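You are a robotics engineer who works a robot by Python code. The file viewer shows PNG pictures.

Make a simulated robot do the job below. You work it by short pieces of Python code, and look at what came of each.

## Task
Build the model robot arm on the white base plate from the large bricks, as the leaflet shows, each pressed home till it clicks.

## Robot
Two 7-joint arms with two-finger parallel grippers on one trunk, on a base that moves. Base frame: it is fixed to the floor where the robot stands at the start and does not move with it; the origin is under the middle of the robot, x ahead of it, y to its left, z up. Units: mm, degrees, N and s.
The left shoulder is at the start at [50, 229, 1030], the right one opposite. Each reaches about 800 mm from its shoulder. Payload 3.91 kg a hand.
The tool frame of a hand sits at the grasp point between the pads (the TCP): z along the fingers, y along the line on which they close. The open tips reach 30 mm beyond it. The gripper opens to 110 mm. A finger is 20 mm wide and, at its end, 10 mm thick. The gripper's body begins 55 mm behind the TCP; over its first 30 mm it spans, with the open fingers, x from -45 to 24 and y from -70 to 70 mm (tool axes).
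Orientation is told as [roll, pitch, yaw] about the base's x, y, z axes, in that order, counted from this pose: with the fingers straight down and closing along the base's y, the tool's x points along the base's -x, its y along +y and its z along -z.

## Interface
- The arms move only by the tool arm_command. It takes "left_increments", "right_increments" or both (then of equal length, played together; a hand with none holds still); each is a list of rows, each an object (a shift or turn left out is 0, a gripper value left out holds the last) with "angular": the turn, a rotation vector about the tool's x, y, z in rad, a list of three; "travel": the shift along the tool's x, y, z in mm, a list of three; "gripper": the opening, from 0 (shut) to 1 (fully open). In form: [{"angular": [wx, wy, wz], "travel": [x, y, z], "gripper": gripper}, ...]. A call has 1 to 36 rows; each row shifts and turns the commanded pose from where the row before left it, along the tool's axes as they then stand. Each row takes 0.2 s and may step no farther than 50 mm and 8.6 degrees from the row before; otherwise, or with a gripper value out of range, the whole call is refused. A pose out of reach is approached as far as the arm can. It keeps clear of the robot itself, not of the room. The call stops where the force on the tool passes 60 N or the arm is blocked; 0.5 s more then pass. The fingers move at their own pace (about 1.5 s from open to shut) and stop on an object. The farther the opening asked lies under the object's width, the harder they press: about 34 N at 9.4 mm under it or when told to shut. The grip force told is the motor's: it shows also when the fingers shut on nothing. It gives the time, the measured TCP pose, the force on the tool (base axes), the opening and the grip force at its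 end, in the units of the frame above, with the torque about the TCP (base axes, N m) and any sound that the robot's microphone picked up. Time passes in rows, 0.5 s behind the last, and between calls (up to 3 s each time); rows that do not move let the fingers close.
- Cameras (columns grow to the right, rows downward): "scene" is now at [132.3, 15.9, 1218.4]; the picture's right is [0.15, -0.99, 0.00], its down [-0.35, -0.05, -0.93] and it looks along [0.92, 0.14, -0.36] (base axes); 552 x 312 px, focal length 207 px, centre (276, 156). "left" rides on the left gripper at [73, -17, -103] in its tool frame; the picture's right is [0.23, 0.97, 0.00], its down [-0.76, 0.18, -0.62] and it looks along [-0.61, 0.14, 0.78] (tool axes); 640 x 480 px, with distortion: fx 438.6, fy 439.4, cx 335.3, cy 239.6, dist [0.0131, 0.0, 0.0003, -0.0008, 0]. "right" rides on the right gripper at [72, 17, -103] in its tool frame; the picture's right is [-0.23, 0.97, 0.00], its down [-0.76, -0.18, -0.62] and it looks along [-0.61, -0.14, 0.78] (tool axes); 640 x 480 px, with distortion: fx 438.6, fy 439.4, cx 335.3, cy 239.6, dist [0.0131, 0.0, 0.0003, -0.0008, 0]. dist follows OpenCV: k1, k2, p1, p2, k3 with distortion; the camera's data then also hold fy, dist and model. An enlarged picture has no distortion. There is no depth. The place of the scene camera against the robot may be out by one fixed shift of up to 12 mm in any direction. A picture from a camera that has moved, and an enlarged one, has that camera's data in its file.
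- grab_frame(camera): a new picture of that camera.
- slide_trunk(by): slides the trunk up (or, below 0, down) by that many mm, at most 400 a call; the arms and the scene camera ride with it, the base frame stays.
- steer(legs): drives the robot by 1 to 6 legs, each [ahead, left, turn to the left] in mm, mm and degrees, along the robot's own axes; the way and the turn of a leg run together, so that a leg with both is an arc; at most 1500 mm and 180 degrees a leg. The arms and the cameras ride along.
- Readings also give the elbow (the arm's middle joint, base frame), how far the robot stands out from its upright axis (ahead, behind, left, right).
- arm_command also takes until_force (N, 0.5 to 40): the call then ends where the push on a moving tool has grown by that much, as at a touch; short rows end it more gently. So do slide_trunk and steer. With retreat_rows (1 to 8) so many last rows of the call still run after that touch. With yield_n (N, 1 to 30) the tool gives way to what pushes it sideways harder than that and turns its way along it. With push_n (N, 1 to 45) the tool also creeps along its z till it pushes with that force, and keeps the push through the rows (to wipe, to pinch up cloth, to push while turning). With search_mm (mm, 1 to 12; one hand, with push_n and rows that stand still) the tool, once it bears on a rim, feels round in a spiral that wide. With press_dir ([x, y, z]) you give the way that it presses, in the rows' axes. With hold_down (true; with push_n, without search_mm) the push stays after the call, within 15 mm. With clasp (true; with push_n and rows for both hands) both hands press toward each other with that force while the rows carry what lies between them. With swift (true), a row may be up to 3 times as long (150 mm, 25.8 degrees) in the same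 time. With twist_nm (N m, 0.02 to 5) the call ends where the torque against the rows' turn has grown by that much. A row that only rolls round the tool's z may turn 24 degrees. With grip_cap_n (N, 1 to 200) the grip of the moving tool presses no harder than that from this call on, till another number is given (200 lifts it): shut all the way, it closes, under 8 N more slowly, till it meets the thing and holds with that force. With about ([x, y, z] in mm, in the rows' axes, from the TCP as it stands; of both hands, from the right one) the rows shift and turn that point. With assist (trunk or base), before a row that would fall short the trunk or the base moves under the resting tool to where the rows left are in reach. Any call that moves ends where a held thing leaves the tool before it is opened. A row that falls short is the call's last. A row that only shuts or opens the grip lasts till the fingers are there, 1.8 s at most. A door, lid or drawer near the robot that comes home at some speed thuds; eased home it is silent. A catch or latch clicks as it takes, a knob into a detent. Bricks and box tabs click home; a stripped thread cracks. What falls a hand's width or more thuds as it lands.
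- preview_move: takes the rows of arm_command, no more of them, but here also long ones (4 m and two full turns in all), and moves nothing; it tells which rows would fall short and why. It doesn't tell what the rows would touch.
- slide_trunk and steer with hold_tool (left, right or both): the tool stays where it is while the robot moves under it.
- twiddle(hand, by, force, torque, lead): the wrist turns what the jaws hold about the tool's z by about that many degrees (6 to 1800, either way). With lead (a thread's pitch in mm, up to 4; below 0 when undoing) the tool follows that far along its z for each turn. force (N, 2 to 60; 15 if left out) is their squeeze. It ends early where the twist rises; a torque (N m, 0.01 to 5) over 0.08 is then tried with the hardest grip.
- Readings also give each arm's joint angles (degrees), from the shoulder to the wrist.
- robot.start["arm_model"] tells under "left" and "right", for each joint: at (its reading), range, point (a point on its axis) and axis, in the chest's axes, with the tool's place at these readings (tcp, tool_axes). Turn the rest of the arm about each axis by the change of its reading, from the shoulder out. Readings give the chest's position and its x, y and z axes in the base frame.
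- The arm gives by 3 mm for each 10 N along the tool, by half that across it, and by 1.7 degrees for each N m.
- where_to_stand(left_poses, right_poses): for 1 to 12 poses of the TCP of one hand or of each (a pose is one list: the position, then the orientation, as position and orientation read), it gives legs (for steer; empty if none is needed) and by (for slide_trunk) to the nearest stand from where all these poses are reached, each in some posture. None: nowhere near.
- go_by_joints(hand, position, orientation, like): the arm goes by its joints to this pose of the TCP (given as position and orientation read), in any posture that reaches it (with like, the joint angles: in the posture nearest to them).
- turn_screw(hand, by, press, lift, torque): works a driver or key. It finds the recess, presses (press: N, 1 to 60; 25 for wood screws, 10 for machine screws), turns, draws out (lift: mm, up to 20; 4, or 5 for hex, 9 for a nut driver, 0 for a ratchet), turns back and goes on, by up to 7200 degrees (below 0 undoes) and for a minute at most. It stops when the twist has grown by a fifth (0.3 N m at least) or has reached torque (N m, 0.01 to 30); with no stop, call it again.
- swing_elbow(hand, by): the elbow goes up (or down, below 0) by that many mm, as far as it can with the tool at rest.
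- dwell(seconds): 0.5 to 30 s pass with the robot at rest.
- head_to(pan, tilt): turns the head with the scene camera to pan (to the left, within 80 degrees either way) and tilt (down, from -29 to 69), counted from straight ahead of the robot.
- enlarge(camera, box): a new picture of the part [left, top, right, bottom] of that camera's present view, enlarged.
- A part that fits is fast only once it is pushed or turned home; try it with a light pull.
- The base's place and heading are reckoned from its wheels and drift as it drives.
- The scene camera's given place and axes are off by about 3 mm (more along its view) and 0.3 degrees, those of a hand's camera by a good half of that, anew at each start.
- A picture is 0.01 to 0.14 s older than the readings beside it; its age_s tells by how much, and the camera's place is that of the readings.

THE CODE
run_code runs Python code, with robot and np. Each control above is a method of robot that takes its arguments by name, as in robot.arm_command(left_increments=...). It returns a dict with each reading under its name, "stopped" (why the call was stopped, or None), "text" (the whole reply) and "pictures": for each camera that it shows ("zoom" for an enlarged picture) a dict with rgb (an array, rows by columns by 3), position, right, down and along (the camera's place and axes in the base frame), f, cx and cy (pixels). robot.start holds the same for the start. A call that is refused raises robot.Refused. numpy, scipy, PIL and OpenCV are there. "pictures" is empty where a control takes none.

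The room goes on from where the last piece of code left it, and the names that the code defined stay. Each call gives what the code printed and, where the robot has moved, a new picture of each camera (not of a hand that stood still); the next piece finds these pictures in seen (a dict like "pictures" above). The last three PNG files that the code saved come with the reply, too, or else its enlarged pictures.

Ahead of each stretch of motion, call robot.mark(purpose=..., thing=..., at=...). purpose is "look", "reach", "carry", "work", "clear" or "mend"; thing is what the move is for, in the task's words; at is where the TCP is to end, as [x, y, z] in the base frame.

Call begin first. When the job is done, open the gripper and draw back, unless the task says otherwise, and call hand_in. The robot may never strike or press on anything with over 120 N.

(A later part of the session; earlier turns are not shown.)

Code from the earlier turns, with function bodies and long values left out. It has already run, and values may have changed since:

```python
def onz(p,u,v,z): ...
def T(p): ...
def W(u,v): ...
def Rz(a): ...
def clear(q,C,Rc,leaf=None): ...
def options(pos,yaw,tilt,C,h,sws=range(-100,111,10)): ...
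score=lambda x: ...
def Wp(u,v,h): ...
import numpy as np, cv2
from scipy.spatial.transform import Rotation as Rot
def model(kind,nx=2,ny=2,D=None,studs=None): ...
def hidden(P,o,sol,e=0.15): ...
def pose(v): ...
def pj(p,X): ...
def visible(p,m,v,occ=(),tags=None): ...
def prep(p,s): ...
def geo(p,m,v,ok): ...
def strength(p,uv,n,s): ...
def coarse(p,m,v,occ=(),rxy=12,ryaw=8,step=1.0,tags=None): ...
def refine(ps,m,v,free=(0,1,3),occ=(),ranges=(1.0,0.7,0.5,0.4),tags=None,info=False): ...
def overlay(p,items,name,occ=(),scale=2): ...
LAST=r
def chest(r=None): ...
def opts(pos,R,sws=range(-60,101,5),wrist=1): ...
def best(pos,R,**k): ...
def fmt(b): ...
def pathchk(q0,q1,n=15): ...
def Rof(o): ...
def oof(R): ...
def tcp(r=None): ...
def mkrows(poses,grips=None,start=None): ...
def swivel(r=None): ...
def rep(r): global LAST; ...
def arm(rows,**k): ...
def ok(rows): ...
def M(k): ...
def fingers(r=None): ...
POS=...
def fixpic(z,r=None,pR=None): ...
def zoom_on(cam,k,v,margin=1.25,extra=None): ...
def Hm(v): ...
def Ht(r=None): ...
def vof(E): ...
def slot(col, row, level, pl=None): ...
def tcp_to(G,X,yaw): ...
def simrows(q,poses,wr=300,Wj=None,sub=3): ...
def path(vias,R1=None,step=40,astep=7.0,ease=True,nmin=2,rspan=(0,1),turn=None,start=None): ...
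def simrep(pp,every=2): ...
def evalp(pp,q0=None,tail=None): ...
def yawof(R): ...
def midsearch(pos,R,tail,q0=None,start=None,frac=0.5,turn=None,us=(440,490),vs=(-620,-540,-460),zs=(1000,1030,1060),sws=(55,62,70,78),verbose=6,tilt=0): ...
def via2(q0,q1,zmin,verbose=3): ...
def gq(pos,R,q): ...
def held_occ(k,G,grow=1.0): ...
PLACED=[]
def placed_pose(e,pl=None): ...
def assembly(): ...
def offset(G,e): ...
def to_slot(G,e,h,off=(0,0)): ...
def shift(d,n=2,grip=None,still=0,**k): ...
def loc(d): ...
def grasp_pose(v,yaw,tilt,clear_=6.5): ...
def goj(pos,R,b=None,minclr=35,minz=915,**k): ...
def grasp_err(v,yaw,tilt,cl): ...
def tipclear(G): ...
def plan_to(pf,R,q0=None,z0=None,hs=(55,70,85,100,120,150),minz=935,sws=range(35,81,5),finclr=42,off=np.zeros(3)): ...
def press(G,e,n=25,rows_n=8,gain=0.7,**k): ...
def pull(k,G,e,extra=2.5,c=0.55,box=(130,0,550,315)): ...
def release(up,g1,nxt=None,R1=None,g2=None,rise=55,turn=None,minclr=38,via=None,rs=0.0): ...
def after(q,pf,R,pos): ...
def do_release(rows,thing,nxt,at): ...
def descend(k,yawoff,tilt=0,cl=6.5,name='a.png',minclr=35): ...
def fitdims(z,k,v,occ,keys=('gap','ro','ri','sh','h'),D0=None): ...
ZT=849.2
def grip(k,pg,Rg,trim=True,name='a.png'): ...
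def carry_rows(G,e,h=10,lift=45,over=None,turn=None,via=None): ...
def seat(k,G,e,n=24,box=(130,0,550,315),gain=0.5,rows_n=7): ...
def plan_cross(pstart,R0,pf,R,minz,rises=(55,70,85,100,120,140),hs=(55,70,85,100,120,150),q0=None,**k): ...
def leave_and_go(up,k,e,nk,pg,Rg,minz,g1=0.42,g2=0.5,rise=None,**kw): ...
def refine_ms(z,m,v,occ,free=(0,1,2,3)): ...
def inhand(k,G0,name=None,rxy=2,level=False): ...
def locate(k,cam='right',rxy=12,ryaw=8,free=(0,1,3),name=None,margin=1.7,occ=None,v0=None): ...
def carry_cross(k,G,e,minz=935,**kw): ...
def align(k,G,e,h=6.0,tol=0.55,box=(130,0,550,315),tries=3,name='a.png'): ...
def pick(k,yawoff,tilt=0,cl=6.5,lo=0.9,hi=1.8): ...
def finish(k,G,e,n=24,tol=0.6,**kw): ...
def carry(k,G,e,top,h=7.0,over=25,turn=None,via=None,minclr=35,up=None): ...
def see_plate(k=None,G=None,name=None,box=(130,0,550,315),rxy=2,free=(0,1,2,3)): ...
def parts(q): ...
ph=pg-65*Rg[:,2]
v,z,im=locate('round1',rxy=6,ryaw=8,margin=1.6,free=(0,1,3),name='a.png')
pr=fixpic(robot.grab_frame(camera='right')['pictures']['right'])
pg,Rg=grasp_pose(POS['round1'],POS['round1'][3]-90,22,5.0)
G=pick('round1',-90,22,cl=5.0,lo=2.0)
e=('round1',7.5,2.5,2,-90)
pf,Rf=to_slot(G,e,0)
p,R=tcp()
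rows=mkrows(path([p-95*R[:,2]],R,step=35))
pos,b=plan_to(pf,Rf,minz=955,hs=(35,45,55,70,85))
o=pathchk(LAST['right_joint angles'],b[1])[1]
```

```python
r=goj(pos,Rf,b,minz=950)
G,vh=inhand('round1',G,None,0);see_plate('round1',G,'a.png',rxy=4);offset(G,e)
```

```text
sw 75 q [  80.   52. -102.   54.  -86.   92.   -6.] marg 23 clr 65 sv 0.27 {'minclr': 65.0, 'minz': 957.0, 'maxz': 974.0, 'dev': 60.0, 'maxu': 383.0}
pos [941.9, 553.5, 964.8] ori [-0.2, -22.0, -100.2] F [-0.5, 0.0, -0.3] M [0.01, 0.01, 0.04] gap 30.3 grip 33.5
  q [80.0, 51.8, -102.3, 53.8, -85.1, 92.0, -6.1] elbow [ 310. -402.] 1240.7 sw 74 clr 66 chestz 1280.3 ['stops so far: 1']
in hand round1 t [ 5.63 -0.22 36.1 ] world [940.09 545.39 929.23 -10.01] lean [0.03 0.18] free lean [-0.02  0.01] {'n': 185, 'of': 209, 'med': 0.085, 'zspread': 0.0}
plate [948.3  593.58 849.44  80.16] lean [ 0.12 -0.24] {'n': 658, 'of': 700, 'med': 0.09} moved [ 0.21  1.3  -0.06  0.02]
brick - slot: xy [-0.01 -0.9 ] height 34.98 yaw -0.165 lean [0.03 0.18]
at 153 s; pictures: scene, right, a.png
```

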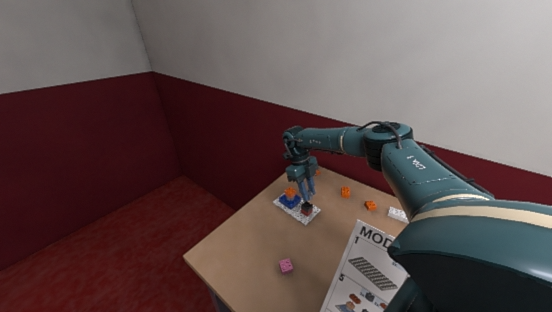

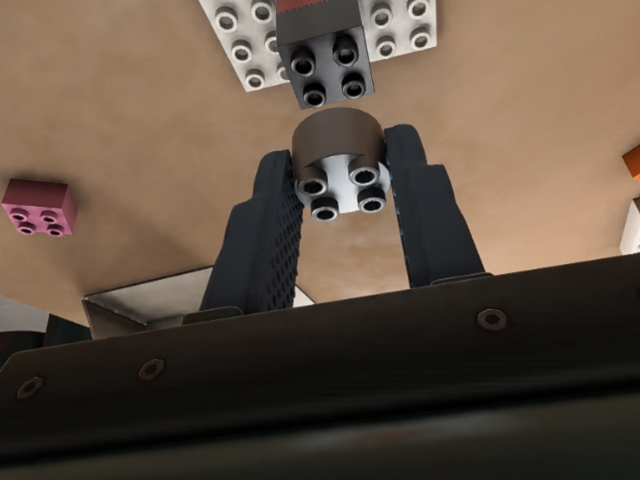

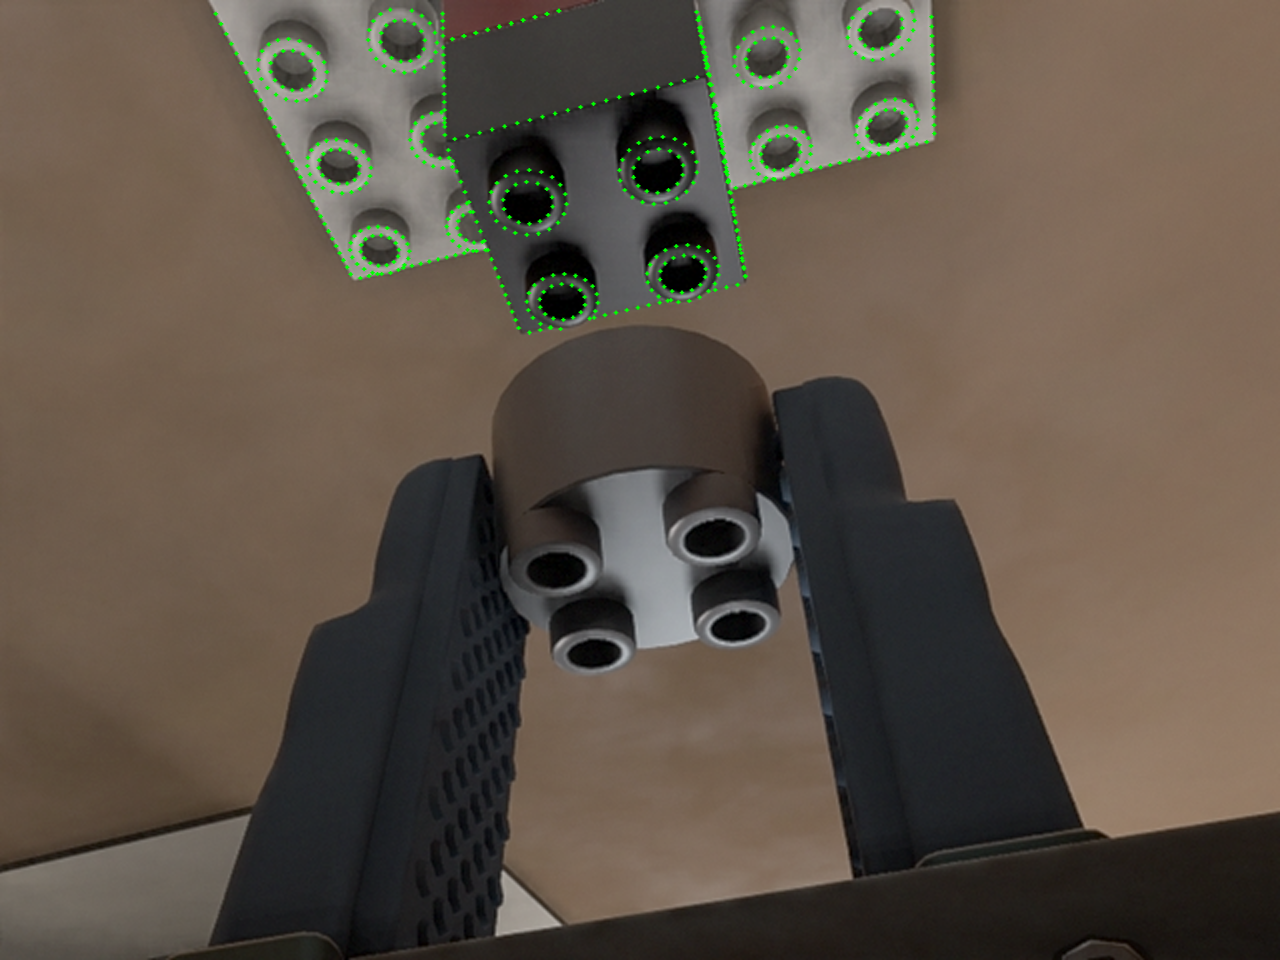

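```python
G,up=finish('round1',G,e);print(up)
```

```text
brick - slot: xy [-0.01 -0.9 ] height 34.98 yaw -0.165 lean [0.03 0.18]
pos [941.4, 553.0, 935.4] ori [0.3, -21.7, -100.0] F [-0.4, -0.3, -0.3] M [-0.02, -0.02, -0.01] gap 30.3 grip 34.3
  q [76.6, 49.8, -102.4, 50.8, -85.2, 88.6, -7.2] elbow [ 307. -395.] 1228.6 sw 73 clr 55 chestz 1280.3 ["right joints allow a turn about the tool's z of: [180.0, -160.0]", 'stops so far: 1']
plate [948.25 592.87 849.03  80.05] lean [ 0.26 -0.31] {'n': 751, 'of': 796, 'med': 0.08} moved [-0.05 -0.72 -0.41 -0.11]
brick - slot: xy [-0.   -0.58] height 5.95 yaw 0.325 lean [ 0.25 -0.33]
pos [941.5, 555.3, 936.8] ori [0.1, -21.6, -99.8] F [0.1, 0.0, -0.4] M [0.02, 0.02, -0.02] gap 30.3 grip 34.2
  q [76.6, 49.5, -102.3, 50.2, -85.2, 88.7, -7.4] elbow [ 307. -395.] 1221.0 sw 73 clr 55 chestz 1280.3 ["right joints allow a turn about the tool's z of: [180.0, -160.0]", 'stops so far: 1']
plate [947.93 593.9  850.43  80.19] lean [ 0.38 -0.14] {'n': 762, 'of': 807, 'med': 0.077} moved [-0.33  1.03  1.4   0.13]
brick - slot: xy [0.23 0.79] height 5.94 yaw 0.315 lean [ 0.38 -0.16]
pos [941.6, 553.6, 937.7] ori [0.2, -21.7, -99.9] F [-0.2, 0.4, 0.7] M [-0.02, 0.0, -0.01] gap 30.3 grip 33.8
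  q [76.7, 49.8, -102.3, 50.9, -85.3, 88.7, -7.1] elbow [ 306. -394.] 1227.6 sw 73 clr 56 chestz 1280.3 ["right joints allow a turn about the tool's z of: [180.0, -160.0]", 'stops so far: 1']
plate [948.83 592.72 850.29  80.12] lean [ 0.29 -0.2 ] {'n': 723, 'of': 760, 'med': 0.071} moved [ 0.9  -1.18 -0.14 -0.07]
brick - slot: xy [-0.49  0.19] height 6.99 yaw 0.32 lean [ 0.26 -0.23]
pos [941.8, 553.9, 928.8] ori [0.3, -22.0, -100.0] F [0.5, -6.0, 24.3] M [-0.16, 0.1, 0.05] gap 30.3 grip 34.6
  q [75.3, 48.1, -102.1, 47.6, -85.0, 88.3, -8.5] elbow [ 300. -390.] 1220.2 sw 72 clr 51 chestz 1280.9 ["right joints allow a turn about the tool's z of: [180.0, -160.0]", 'heard: click', 'stops so far: 1']
in hand round1 t [ 5.7  -0.22 35.97] world [940.35 545.84 893.31  -9.61] lean [-0.05 -0.27] free lean [ 0.01 -0.44] {'n': 176, 'of': 209, 'med': 0.081, 'zspread': 0.0}
plate [948.8  594.06 849.26  80.24] lean [ 0.14 -0.27] {'n': 781, 'of': 836, 'med': 0.07} moved [-0.03  1.34 -1.03  0.12]
brick - slot: xy [-0.32 -0.91] height -0.75 yaw 0.145 lean [-0.05 -0.27]
clicked True
pos [942.3, 553.5, 931.9] ori [0.1, -22.1, -100.0] F [-0.4, -0.3, -1.9] M [0.0, 0.02, 0.01] gap 30.3 grip 33.7
  q [76.0, 49.1, -102.2, 49.6, -85.3, 88.7, -7.6] elbow [ 303. -392.] 1224.0 sw 73 clr 53 chestz 1280.8 ["right joints allow a turn about the tool's z of: [180.0, -160.0]", 'stops so far: 1']
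plate [949.22 593.59 852.32  80.16] lean [ 0.07 -0.12] {'n': 779, 'of': 840, 'med': 0.071} moved [ 0.15  0.04  0.04 -0.01]
brick - slot: xy [-0.31 -0.9 ] height -0.7 yaw 0.16 lean [-0.11 -0.07]
rose 3.1 mean F [0.34, 0.18, -0.7]
3.5247709503281612
at 159 s; pictures: scene, right, a.png
```

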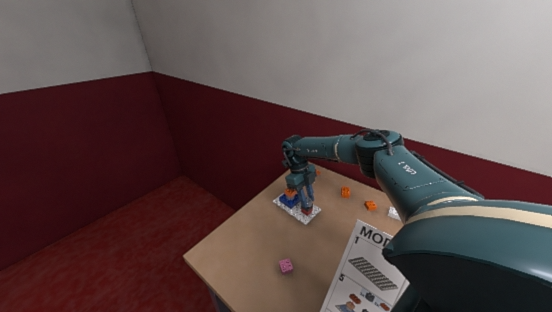

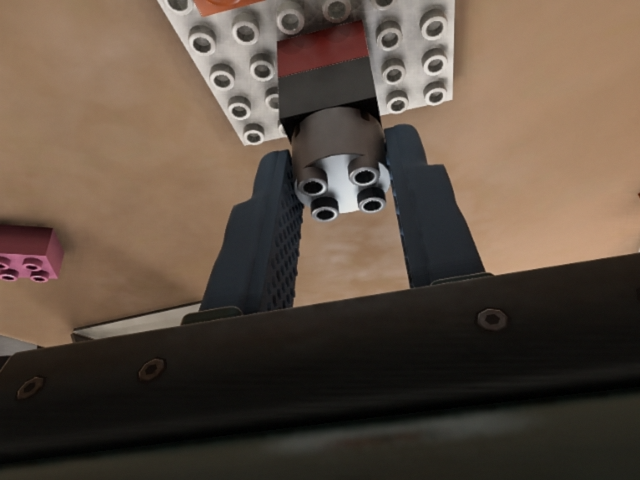

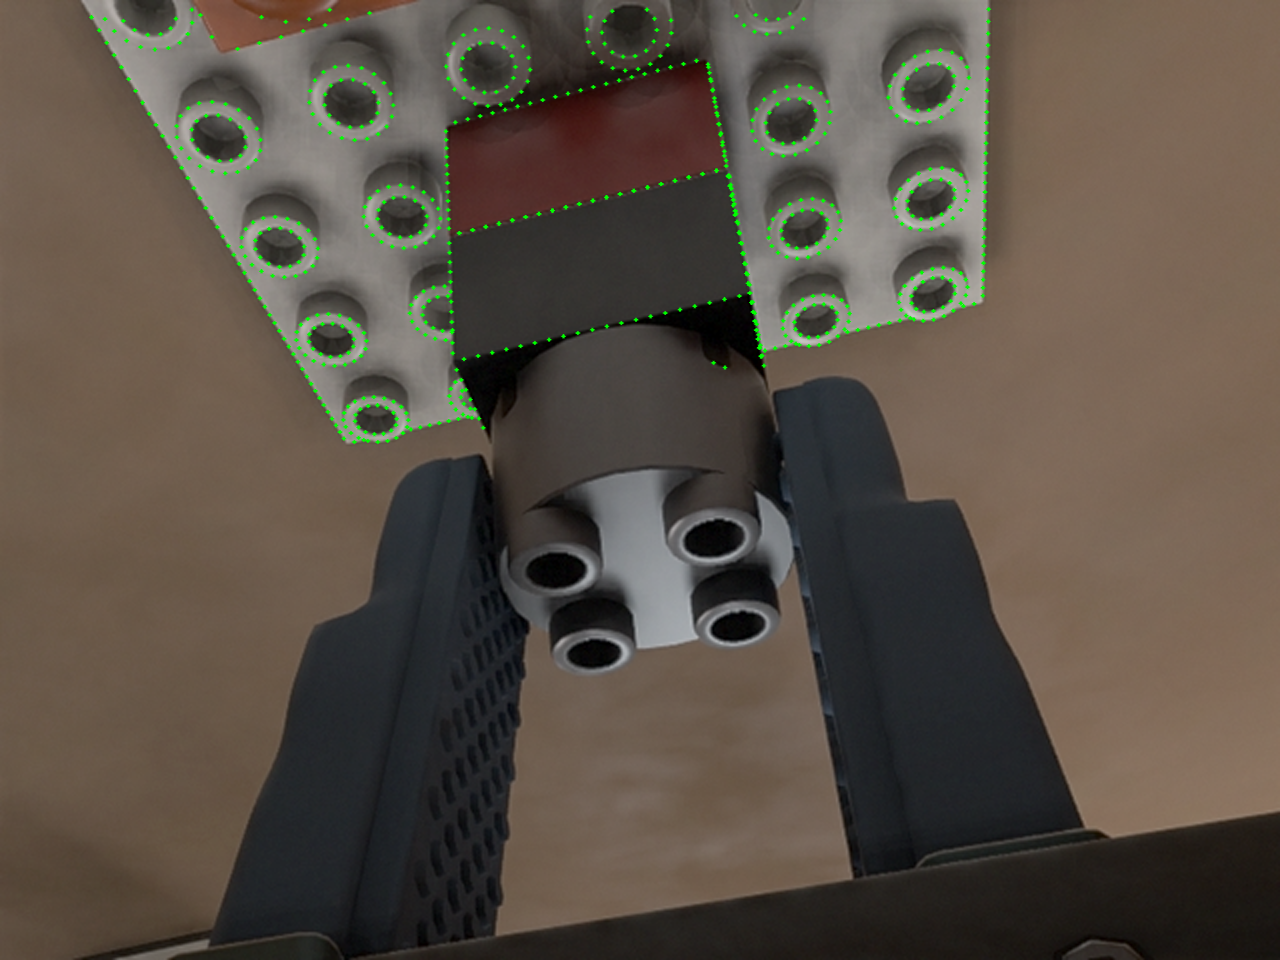

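```python
GO={'o23':6.0}
_gp=grasp_pose
def grasp_pose(v,yaw,tilt,clear_=6.5):
    v=np.array(v,float)
    if CURK in GO: v[:2]+=GO[CURK]*np.array([np.cos(np.radians(v[3])),np.sin(np.radians(v[3]))])
    return _gp(v,yaw,tilt,clear_)
CURK='o23'
for tilt in (-16,-20,-24):
    pg,Rg=grasp_pose(POS['o23'],POS['o23'][3]-180,tilt,4.5);ph=pg+[0,0,60];print(tilt,fmt(best(pg,Rg)))
    rows,o=release(3.0,0.42,ph,Rg,0.5,rise=45,rs=0.1,via=[np.r_[W(480,-240),970]]);after(o[-1][0],pg,Rg,ph)
```

```text
-16 sw 40 q [  79.   63. -134.   43.  -58.   38.   29.] marg 13 clr 67 sv 0.15
rows 19 min clr 52 end [  73.   73. -100.   53.  -88.   53.   38.] sw 68
  then down: [  64.   66. -100.   43.  -81.   46.   33.] clr 51 sw 61
-20 sw 45 q [  79.   66. -129.   49.  -73.   35.   39.] marg 18 clr 69 sv 0.16
rows 20 min clr 52 end [  73.   76. -101.   59.  -94.   49.   44.] sw 68
  then down: [  64.   69. -102.   49.  -88.   41.   41.] clr 56 sw 60
-24 sw 45 q [  81.   68. -131.   55.  -83.   31.   50.] marg 16 clr 73 sv 0.16
rows 20 min clr 52 end [  73.   78. -102.   64. -101.   46.   51.] sw 67
  then down: [  65.   71. -104.   55.  -96.   37.   50.] clr 59 sw 59
at 159 s; pictures: none, as the robot has not moved
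```

```python
pg,Rg=grasp_pose(POS['o23'],POS['o23'][3]-180,-19,4.5);ph=pg+[0,0,60]
rows,o=release(3.0,0.42,ph,Rg,0.5,rise=45,rs=0.1,via=[np.r_[W(480,-240),970]]);assert ok(rows)
r=do_release(rows,"second grey round brick","orange 2x3 brick",pg);PLACED.append(e);POS['plate'][2]=ZT
v,z,im=locate('o23',rxy=8,ryaw=4,margin=1.5,free=(0,1,3),name='a.png');POS['o23']=v
```

```text
rows 20 min clr 52 end [  73.   75. -100.   58.  -93.   50.   43.] sw 68
pos [941.5, 553.3, 956.9] ori [0.1, -22.0, -99.9] F [0.8, -1.0, 0.2] M [0.01, 0.04, 0.0] gap 46.6 grip 0.0
  q [78.9, 51.3, -101.8, 53.3, -85.8, 91.4, -6.2] elbow [ 309. -402.] 1234.5 sw 74 clr 63 chestz 1280.9 ["right joints allow a turn about the tool's z of: [180.0, -160.0]", 'stops so far: 1']
pos [1121.6, 455.8, 947.2] ori [-0.1, 19.3, -162.6] F [0.1, -1.0, 0.3] M [0.02, 0.02, -0.04] gap 55.3 grip 0.1
  q [70.8, 75.7, -97.0, 58.5, -94.3, 50.8, 43.2] elbow [ 347. -525.] 1246.2 sw 69 clr 73 chestz 1280.9 ["right joints allow a turn about the tool's z of: [130.0, -210.0]", 'stops so far: 1']
o23 [1123.85  458.93  849.2    17.66] {'n': 384, 'of': 393, 'med': 0.068}
at 164 s; pictures: scene, right, a.png
```

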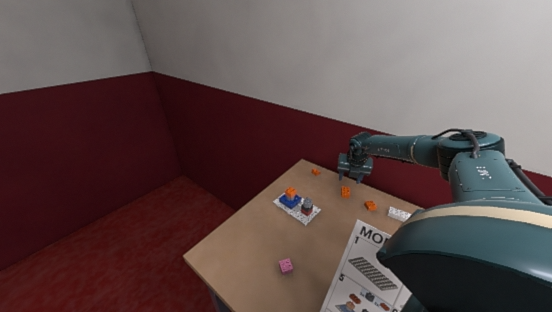

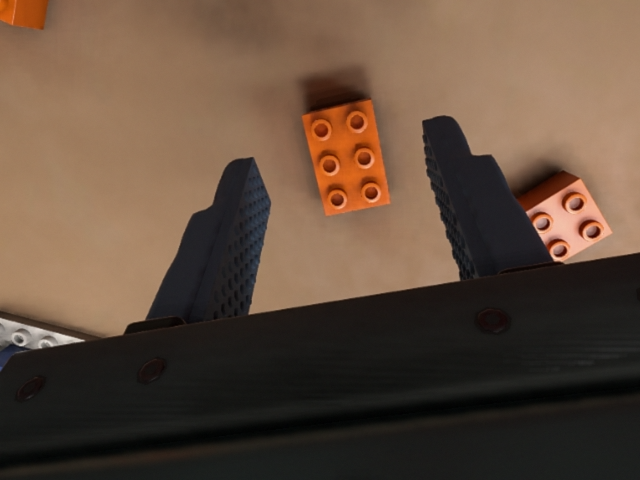

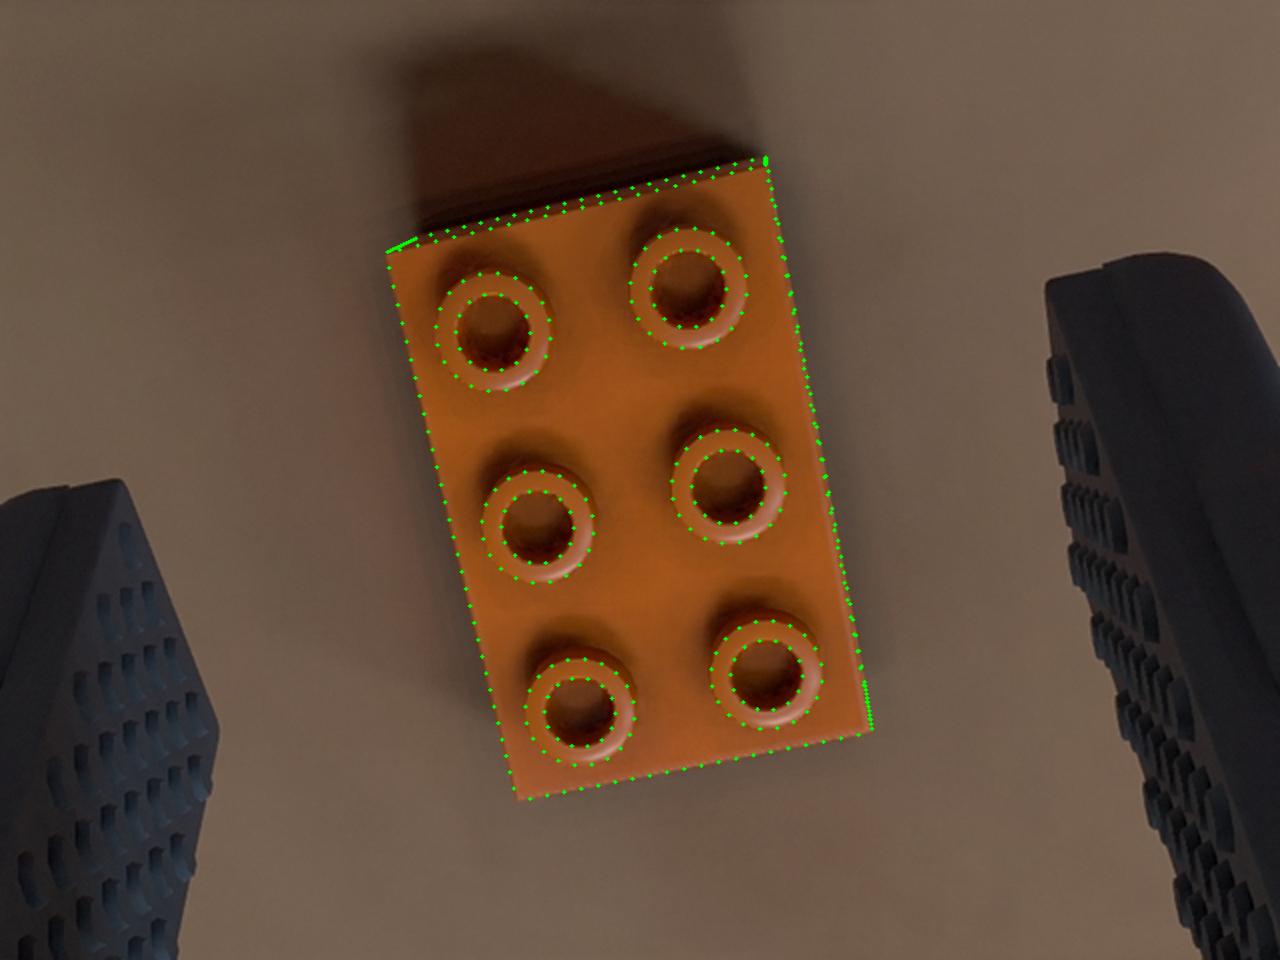

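```python
G=pick('o23',-180,-19,cl=4.8,lo=2.0)
e=('o23',3.0,2.5,3,0)
print(oof(to_slot(G,e,0)[1]))
G_=carry('o23',G,e,top=985,h=8.5)
```

```text
sim clr 53 [ 62.  68. -98.  47. -87.  43.  39.]
pos [1122.5, 459.2, 884.1] ori [-0.1, 19.2, -162.5] F [-0.5, 0.4, -0.4] M [0.05, -0.03, 0.01] gap 55.3 grip 0.1
  q [62.9, 67.6, -99.4, 47.2, -86.7, 42.1, 39.2] elbow [ 338. -493.] 1216.2 sw 61 clr 56 chestz 1283.6 ["right joints allow a turn about the tool's z of: [130.0, -210.0]", 'stops so far: 1']
o23 [1124.01  459.14  848.76   17.65] {'n': 334, 'of': 363, 'med': 0.063, 'zspread': 0.0}
to grasp (tool) [ 1.08  0.51 -0.77] base [ 0.89 -0.26  1.08] turn [-0.05 -0.2  -0.14]
pos [1122.2, 457.5, 884.5] ori [0.0, 18.8, -162.6] F [-0.1, 0.5, 0.0] M [0.0, -0.01, -0.02] gap 30.6 grip 33.8
  q [62.8, 67.3, -99.1, 46.5, -86.1, 42.5, 38.4] elbow [ 339. -491.] 1221.1 sw 61 clr 55 chestz 1283.5 ["right joints allow a turn about the tool's z of: [130.0, -210.0]", 'stops so far: 1']
in hand o23 t [-10.44  -0.06  33.84] world [1123.15  457.86  849.1    17.43] lean [0. 0.] free lean [-0.3  -0.43] {'n': 297, 'of': 343, 'med': 0.066, 'zspread': 0.24}
tip corners above underside [ 3.78 10.22] along brick [ 8.65 -0.07]
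[  0.          18.8        -99.87122769]
rows 16 min clr 62 end [ 74.  65. -96.  73. -91.  49.   0.] sw 77 err 0.1
pos [954.6, 618.5, 957.3] ori [0.0, 18.4, -99.9] F [0.5, -0.2, -0.1] M [-0.03, -0.04, 0.03] gap 30.6 grip 33.6
  q [75.9, 65.5, -96.7, 73.6, -90.3, 51.1, 0.4] elbow [ 336. -470.] 1242.2 sw 77 clr 69 chestz 1280.2 ["right joints allow a turn about the tool's z of: [170.0, -170.0]", 'stops so far: 1']
in hand o23 t [-10.4   -0.05  33.78] world [954.69 619.29 921.97  80.08] lean [-0.39  0.07] free lean [-0.16 -0.43] {'n': 316, 'of': 338, 'med': 0.064, 'zspread': 0.22}
plate [950.23 592.77 848.68  80.01] lean [0.13 0.07] {'n': 780, 'of': 813, 'med': 0.11} moved [ 1.01 -0.82 -0.52 -0.14]
brick - slot: xy [0.29 2.89] height 9.28 yaw 0.07 lean [-0.39  0.07]
at 170 s; pictures: scene, right, a.png
```

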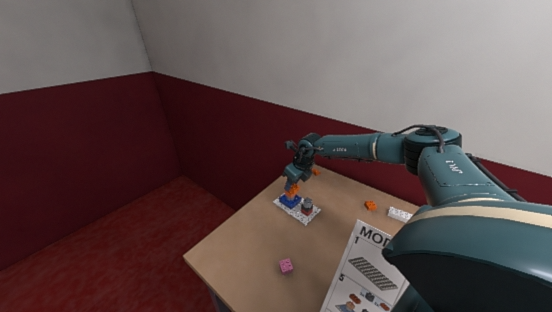

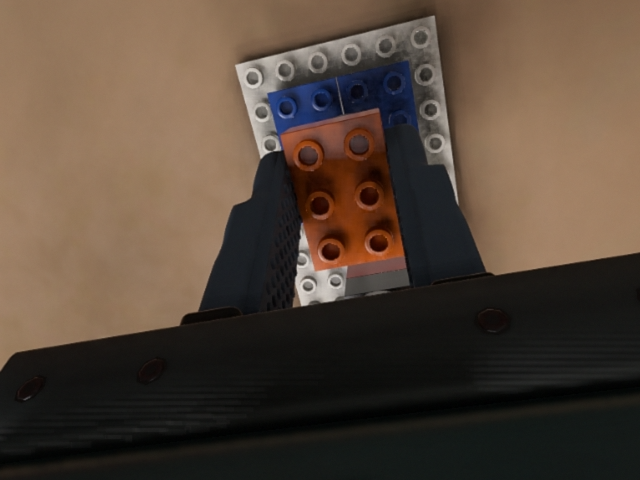

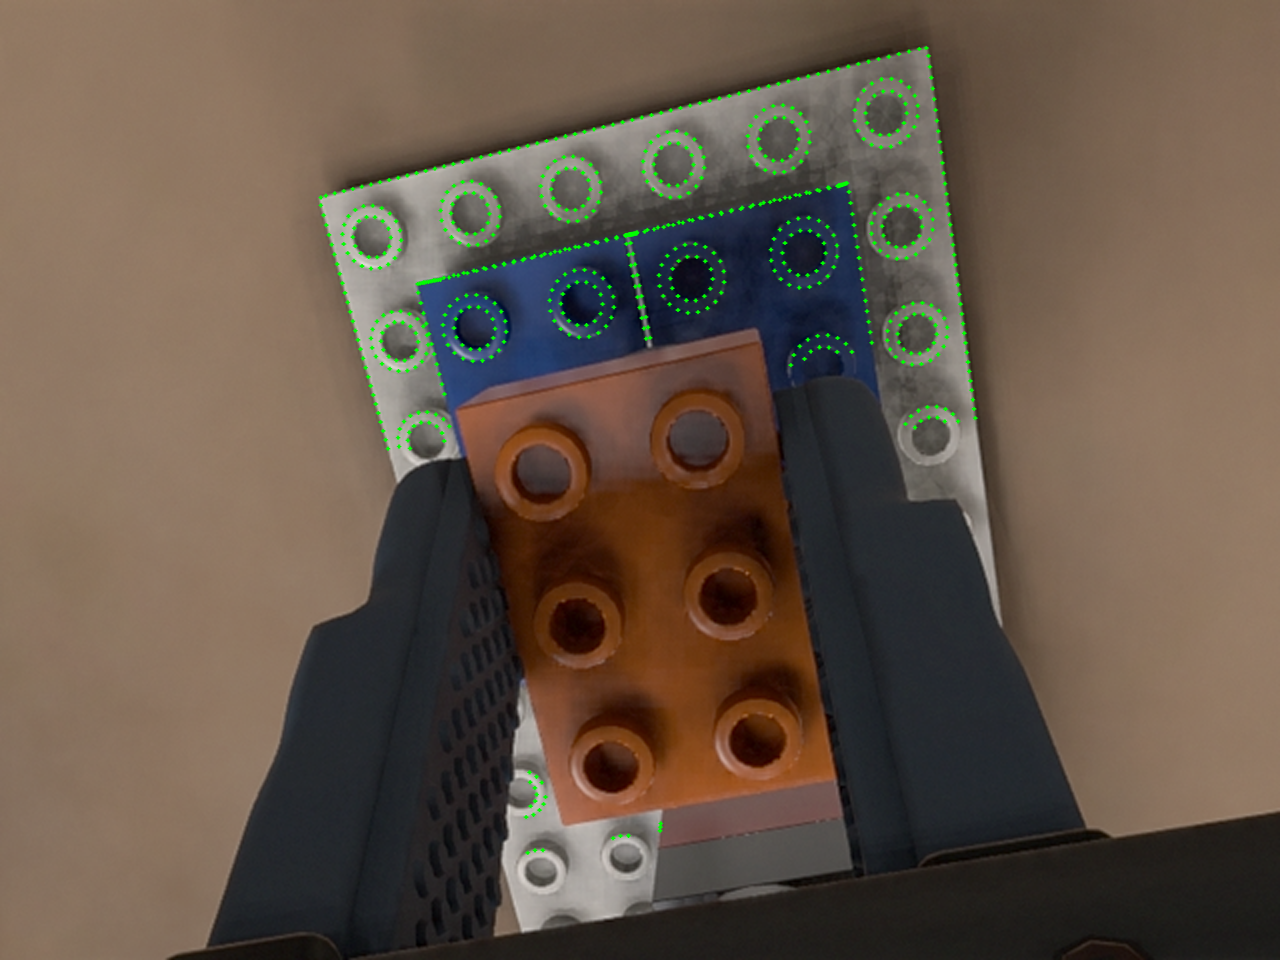

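```python
G=G_
def align(k,G,e,h=6.0,tol=0.62,box=(130,0,550,315),tries=4,name='a.png'):
    d=offset(G,e)
    for i in range(tries):
        if np.linalg.norm(d[:2])<tol and d[2]<h+2.5: break
        far=d[2]>h+5;p,R=tcp()
        pf,Rf=to_slot(G,e,h+0.8 if far else max(5.5,min(d[2],h+0.3)))
        if not far:
            m=np.linalg.norm(d[:2]);g=max(0.4,(m-0.5)/m)
            if np.degrees(Rot.from_matrix(R.T@Rf).magnitude())<0.6: pf[:2]=p[:2]-g*d[:2];Rf=R
            else: pf[:2]+=(1-g)*d[:2]
        pp=path([pf],Rf,step=18) if far else [(pf,Rf)]
        assert min(x[1] for x in simrows(LAST['right_joint angles'],pp))>35
        arm(mkrows(pp)+[{}]*4);see_plate(k,G,name,box=box,rxy=2.5);d=offset(G,e)
    return d
G,up=finish('o23',G,e);print(up)
```

```text
brick - slot: xy [0.29 2.89] height 9.28 yaw 0.07 lean [-0.39  0.07]
pos [953.8, 617.8, 955.1] ori [0.0, 18.4, -99.9] F [0.2, 0.6, 0.4] M [0.0, 0.03, -0.03] gap 30.6 grip 34.3
  q [75.5, 65.7, -96.8, 73.7, -90.3, 50.7, 0.3] elbow [ 339. -473.] 1245.4 sw 77 clr 69 chestz 1280.2 ["right joints allow a turn about the tool's z of: [170.0, -170.0]", 'stops so far: 1']
plate [949.13 594.49 849.6   80.01] lean [-0.06  0.05] {'n': 772, 'of': 811, 'med': 0.111} moved [-1.1   1.72  0.92 -0.  ]
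brick - slot: xy [0.59 0.46] height 6.16 yaw 0.07 lean [-0.39  0.07]
pos [953.8, 617.9, 955.1] ori [0.0, 18.4, -99.9] F [-0.1, -0.8, 0.0] M [-0.01, -0.02, -0.02] gap 30.6 grip 33.8
  q [75.5, 65.7, -96.8, 73.7, -90.3, 50.7, 0.3] elbow [ 339. -473.] 1245.4 sw 77 clr 69 chestz 1280.2 ["right joints allow a turn about the tool's z of: [170.0, -170.0]", 'stops so far: 1']
plate [949.13 594.53 849.54  80.01] lean [-0.06  0.04] {'n': 777, 'of': 810, 'med': 0.117} moved [-0.    0.03 -0.06 -0.  ]
brick - slot: xy [0.6  0.53] height 6.22 yaw 0.07 lean [-0.39  0.07]
pos [952.5, 615.5, 955.9] ori [0.0, 18.4, -99.9] F [-1.3, 0.0, 0.1] M [-0.02, -0.02, -0.03] gap 30.6 grip 34.9
  q [75.5, 65.8, -96.8, 74.0, -90.5, 50.6, 0.5] elbow [ 338. -474.] 1242.1 sw 77 clr 69 chestz 1280.2 ["right joints allow a turn about the tool's z of: [170.0, -170.0]", 'stops so far: 1']
plate [948.66 592.74 850.37  80.02] lean [-0.11  0.09] {'n': 790, 'of': 837, 'med': 0.114} moved [-0.47 -1.78  0.82  0.01]
brick - slot: xy [-0.23 -0.09] height 6.2 yaw 0.065 lean [-0.39  0.07]
pos [952.3, 616.0, 948.5] ori [0.1, 19.1, -99.6] F [0.1, -3.8, 23.8] M [-0.25, 0.11, -0.06] gap 30.6 grip 33.8
  q [74.2, 65.3, -96.5, 72.9, -90.1, 49.1, -0.4] elbow [ 335. -470.] 1237.4 sw 77 clr 68 chestz 1280.6 ["right joints allow a turn about the tool's z of: [170.0, -170.0]", 'heard: click', 'stops so far: 1']
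in hand o23 t [-10.44  -0.04  33.84] world [952.52 617.19 913.1   80.3 ] lean [ 0.28 -0.14] free lean [ 0.47 -0.61] {'n': 305, 'of': 338, 'med': 0.066, 'zspread': 0.22}
plate [948.43 593.55 849.17  80.16] lean [-0.11  0.04] {'n': 737, 'of': 784, 'med': 0.111} moved [-0.22  0.81 -1.2   0.14]
brick - slot: xy [-0.02 -0.01] height -0.07 yaw 0.14 lean [ 0.28 -0.14]
clicked True
pos [954.1, 616.4, 949.6] ori [0.0, 18.6, -99.5] F [-0.1, -0.9, -1.3] M [0.01, -0.01, 0.0] gap 30.6 grip 34.0
  q [74.5, 65.6, -96.3, 73.6, -90.4, 49.9, -0.2] elbow [ 337. -472.] 1240.7 sw 77 clr 67 chestz 1280.3 ["right joints allow a turn about the tool's z of: [170.0, -170.0]", 'stops so far: 1']
plate [950.18 593.55 850.2   80.24] lean [-0.32  0.2 ] {'n': 740, 'of': 780, 'med': 0.113} moved [ 0.2   0.43 -0.27 -0.05]
brick - slot: xy [-0.05  0.09] height -0.0 yaw 0.195 lean [-0.2   0.03]
rose 1.1 mean F [-0.25, 0.12, -0.46]
1.3984184674702647
at 177 s; pictures: scene, right, a.png
```

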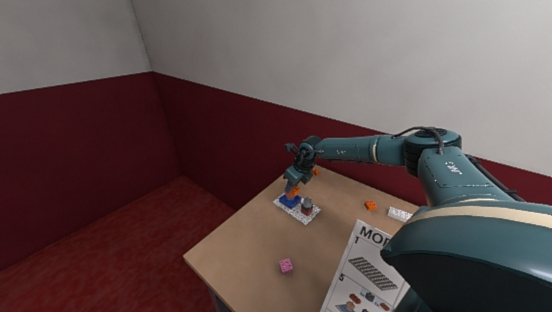

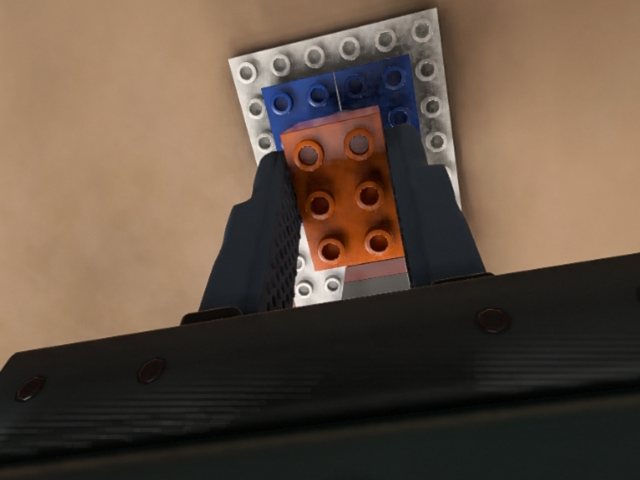

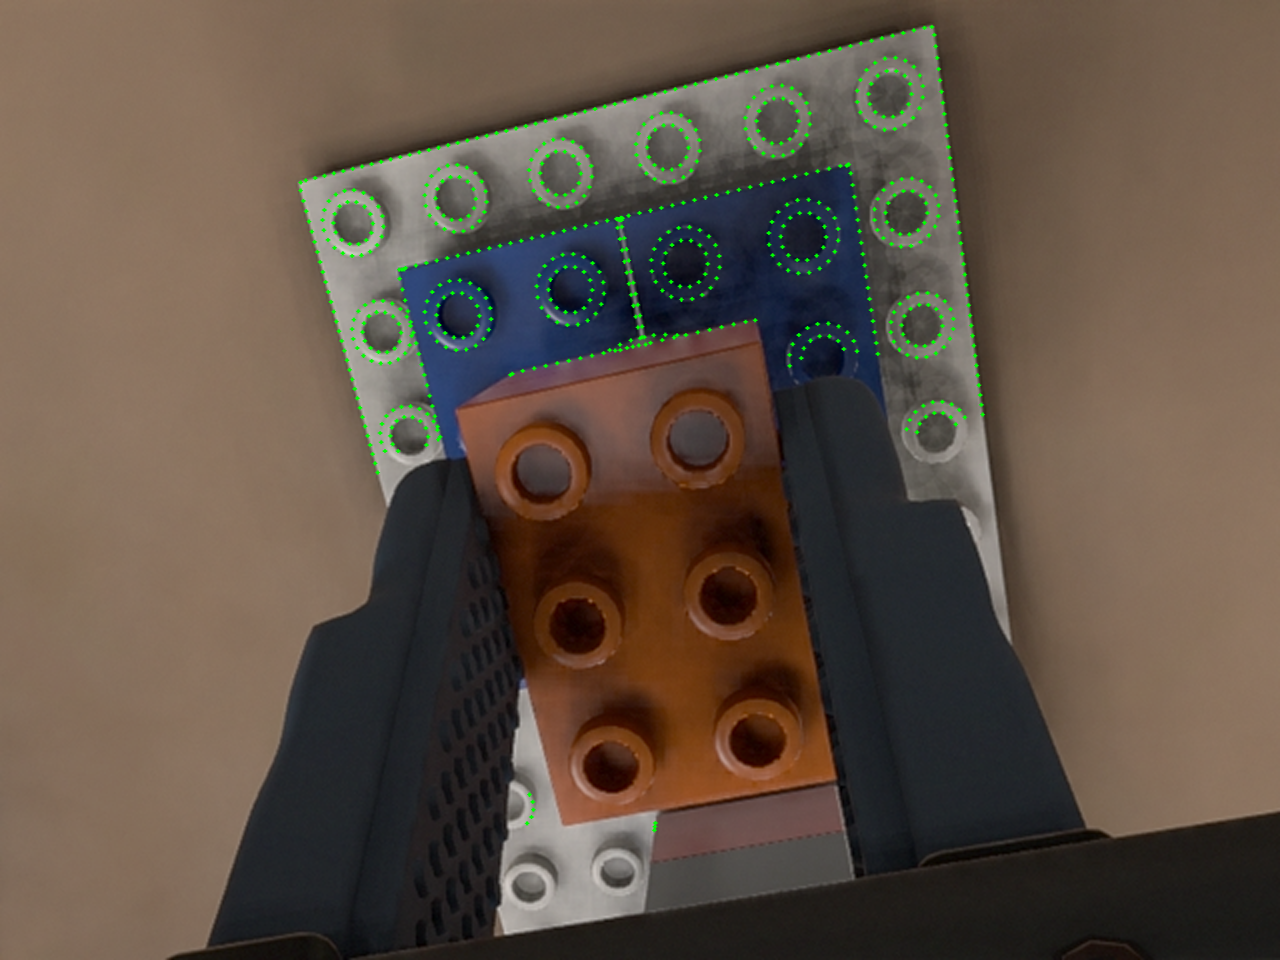

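```python
CURK='o1'
pg,Rg=grasp_pose(POS['o1'],POS['o1'][3]-180,-10,4.8);ph=pg+[0,0,60];print(fmt(best(pg,Rg)))
rows,o=release(1.3,0.42,ph,Rg,0.5,rise=42,rs=0.1,via=[np.r_[W(470,-240),988]]);c=after(o[-1][0],pg,Rg,ph)
assert c>40 and ok(rows)
r=do_release(rows,"orange 2x3 brick","second orange 2x2 brick",pg);PLACED.append(e);POS['plate'][2]=ZT
v,z,im=locate('o1',rxy=8,ryaw=4,margin=1.5,free=(0,1,3),name='a.png');POS['o1']=v
```

```text
sw 45 q [  83.   81. -132.   58.  -58.   40.   -5.] marg 15 clr 80 sv 0.16
rows 21 min clr 67 end [  71.   90. -102.   66.  -77.   52.    3.] sw 63
  then down: [  63.   82. -107.   58.  -66.   43.   -2.] clr 74 sw 52
pos [952.5, 615.9, 977.1] ori [0.1, 18.7, -99.4] F [-0.5, 0.8, -0.6] M [-0.01, 0.04, -0.03] gap 46.6 grip 0.0
  q [77.1, 67.4, -95.2, 76.2, -91.1, 53.4, 0.7] elbow [ 343. -480.] 1245.5 sw 79 clr 73 chestz 1280.4 ["right joints allow a turn about the tool's z of: [170.0, -170.0]", 'stops so far: 1']
pos [1100.1, 350.0, 945.5] ori [-0.2, 10.2, -138.1] F [0.0, 0.8, -0.5] M [-0.01, 0.02, -0.01] gap 54.6 grip 0.1
  q [66.3, 90.2, -97.6, 66.4, -76.6, 51.5, 3.0] elbow [ 344. -600.] 1272.5 sw 63 clr 87 chestz 1280.5 ["right joints allow a turn about the tool's z of: [170.0, -170.0]", 'stops so far: 1']
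o1 [1104.55  355.3   849.2    41.87] {'n': 288, 'of': 292, 'med': 0.063}
at 182 s; pictures: scene, right, a.png
```

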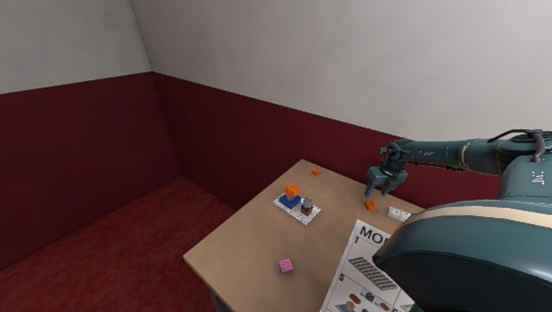

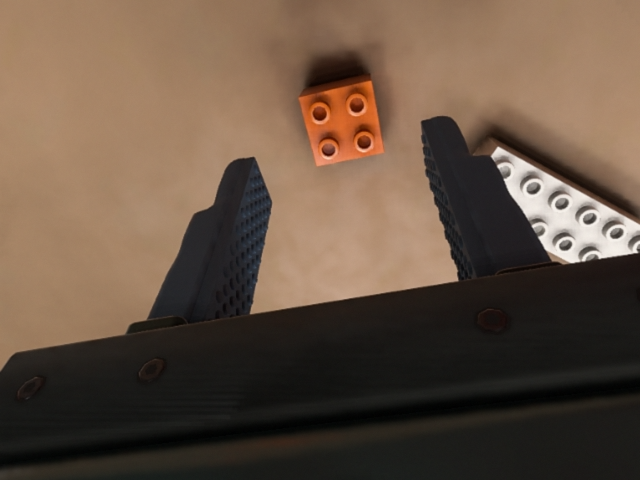

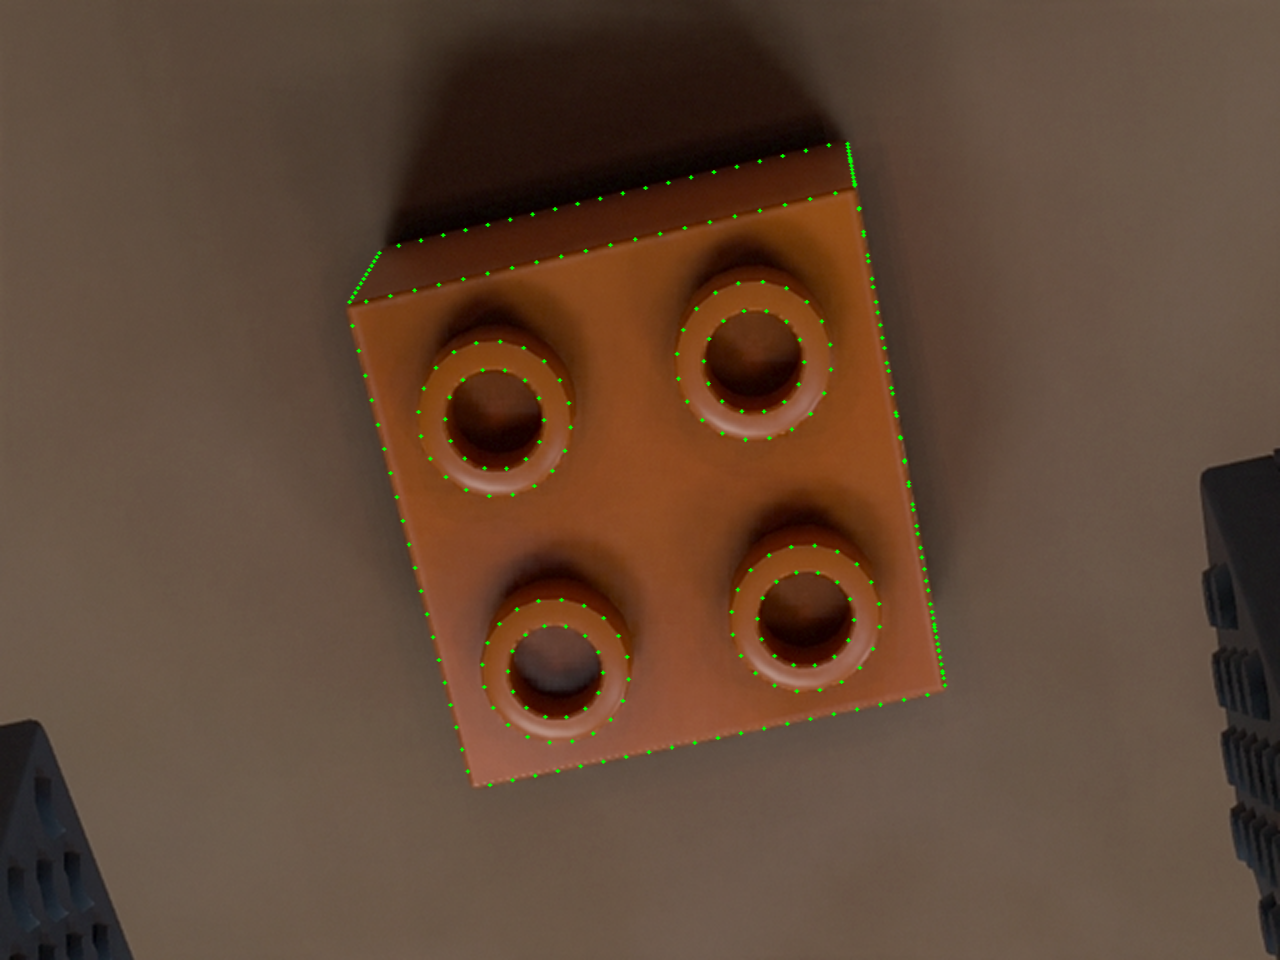

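```python
v_,z_,im=locate('g26',rxy=10,ryaw=4,name='b.png');POS['g26']=v_
G=pick('o1',-180,-10,cl=5.2,lo=2.0)
e=('o1',7.5,2.5,3,0)
G_=carry('o1',G,e,top=982,h=8.5)
```

```text
g26 [1116.3  243.3  849.2   92. ] {'n': 178, 'of': 179, 'med': 0.05}
sim clr 72 [  60.   82. -102.   57.  -67.   43.   -2.]
pos [1102.9, 355.2, 886.1] ori [0.3, 10.1, -138.2] F [-0.2, 0.2, -0.5] M [0.04, 0.04, 0.02] gap 54.6 grip 0.1
  q [59.0, 82.2, -100.9, 57.3, -68.1, 43.4, -1.7] elbow [ 345. -566.] 1247.1 sw 53 clr 72 chestz 1280.5 ["right joints allow a turn about the tool's z of: [170.0, -170.0]", 'stops so far: 1']
o1 [1104.44  356.25  849.24   41.63] {'n': 248, 'of': 269, 'med': 0.083, 'zspread': 0.0}
to grasp (tool) [-1.13  0.24  0.18] base [-0.65 -0.9  -0.38] turn [ 0.27 -0.1   0.17]
pos [1102.8, 355.5, 886.3] ori [0.3, 10.0, -138.1] F [0.3, 0.5, -0.1] M [-0.02, 0.03, -0.01] gap 30.4 grip 33.9
  q [59.0, 82.2, -100.8, 57.3, -68.2, 43.5, -1.6] elbow [ 345. -566.] 1247.1 sw 54 clr 72 chestz 1280.5 ["right joints allow a turn about the tool's z of: [170.0, -170.0]", 'stops so far: 1']
in hand o1 t [-4.59 -0.11 36.49] world [1104.21  356.66  849.57   41.68] lean [0. 0.] free lean [ 0.04 -0.32] {'n': 218, 'of': 247, 'med': 0.066, 'zspread': 0.0}
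tip corners above underside [5.45 8.92] along brick [ 3.39 -0.07]
rows 17 min clr 72 end [ 71.  74. -92.  84. -94.  59.   3.] sw 78 err 0.1
pos [941.3, 542.5, 959.6] ori [0.2, 10.1, -100.1] F [0.2, 1.2, 0.0] M [0.02, 0.03, 0.0] gap 30.4 grip 33.5
  q [74.9, 75.1, -95.8, 85.6, -93.3, 59.2, 3.5] elbow [ 347. -521.] 1253.5 sw 77 clr 76 chestz 1280.4 ["right joints allow a turn about the tool's z of: [160.0, -170.0]", 'stops so far: 1']
in hand o1 t [-4.54 -0.1  36.46] world [941.66 544.39 922.91  79.67] lean [0.12 0.08] free lean [ 0.12 -0.47] {'n': 230, 'of': 247, 'med': 0.058, 'zspread': 0.0}
plate [948.97 592.59 849.99  80.19] lean [ 0.04 -0.05] {'n': 931, 'of': 960, 'med': 0.104} moved [-1.22 -0.95  0.79 -0.05]
brick - slot: xy [ 0.87 -0.91] height 8.92 yaw -0.515 lean [0.12 0.08]
at 188 s; pictures: scene, right, b.png, a.png
```

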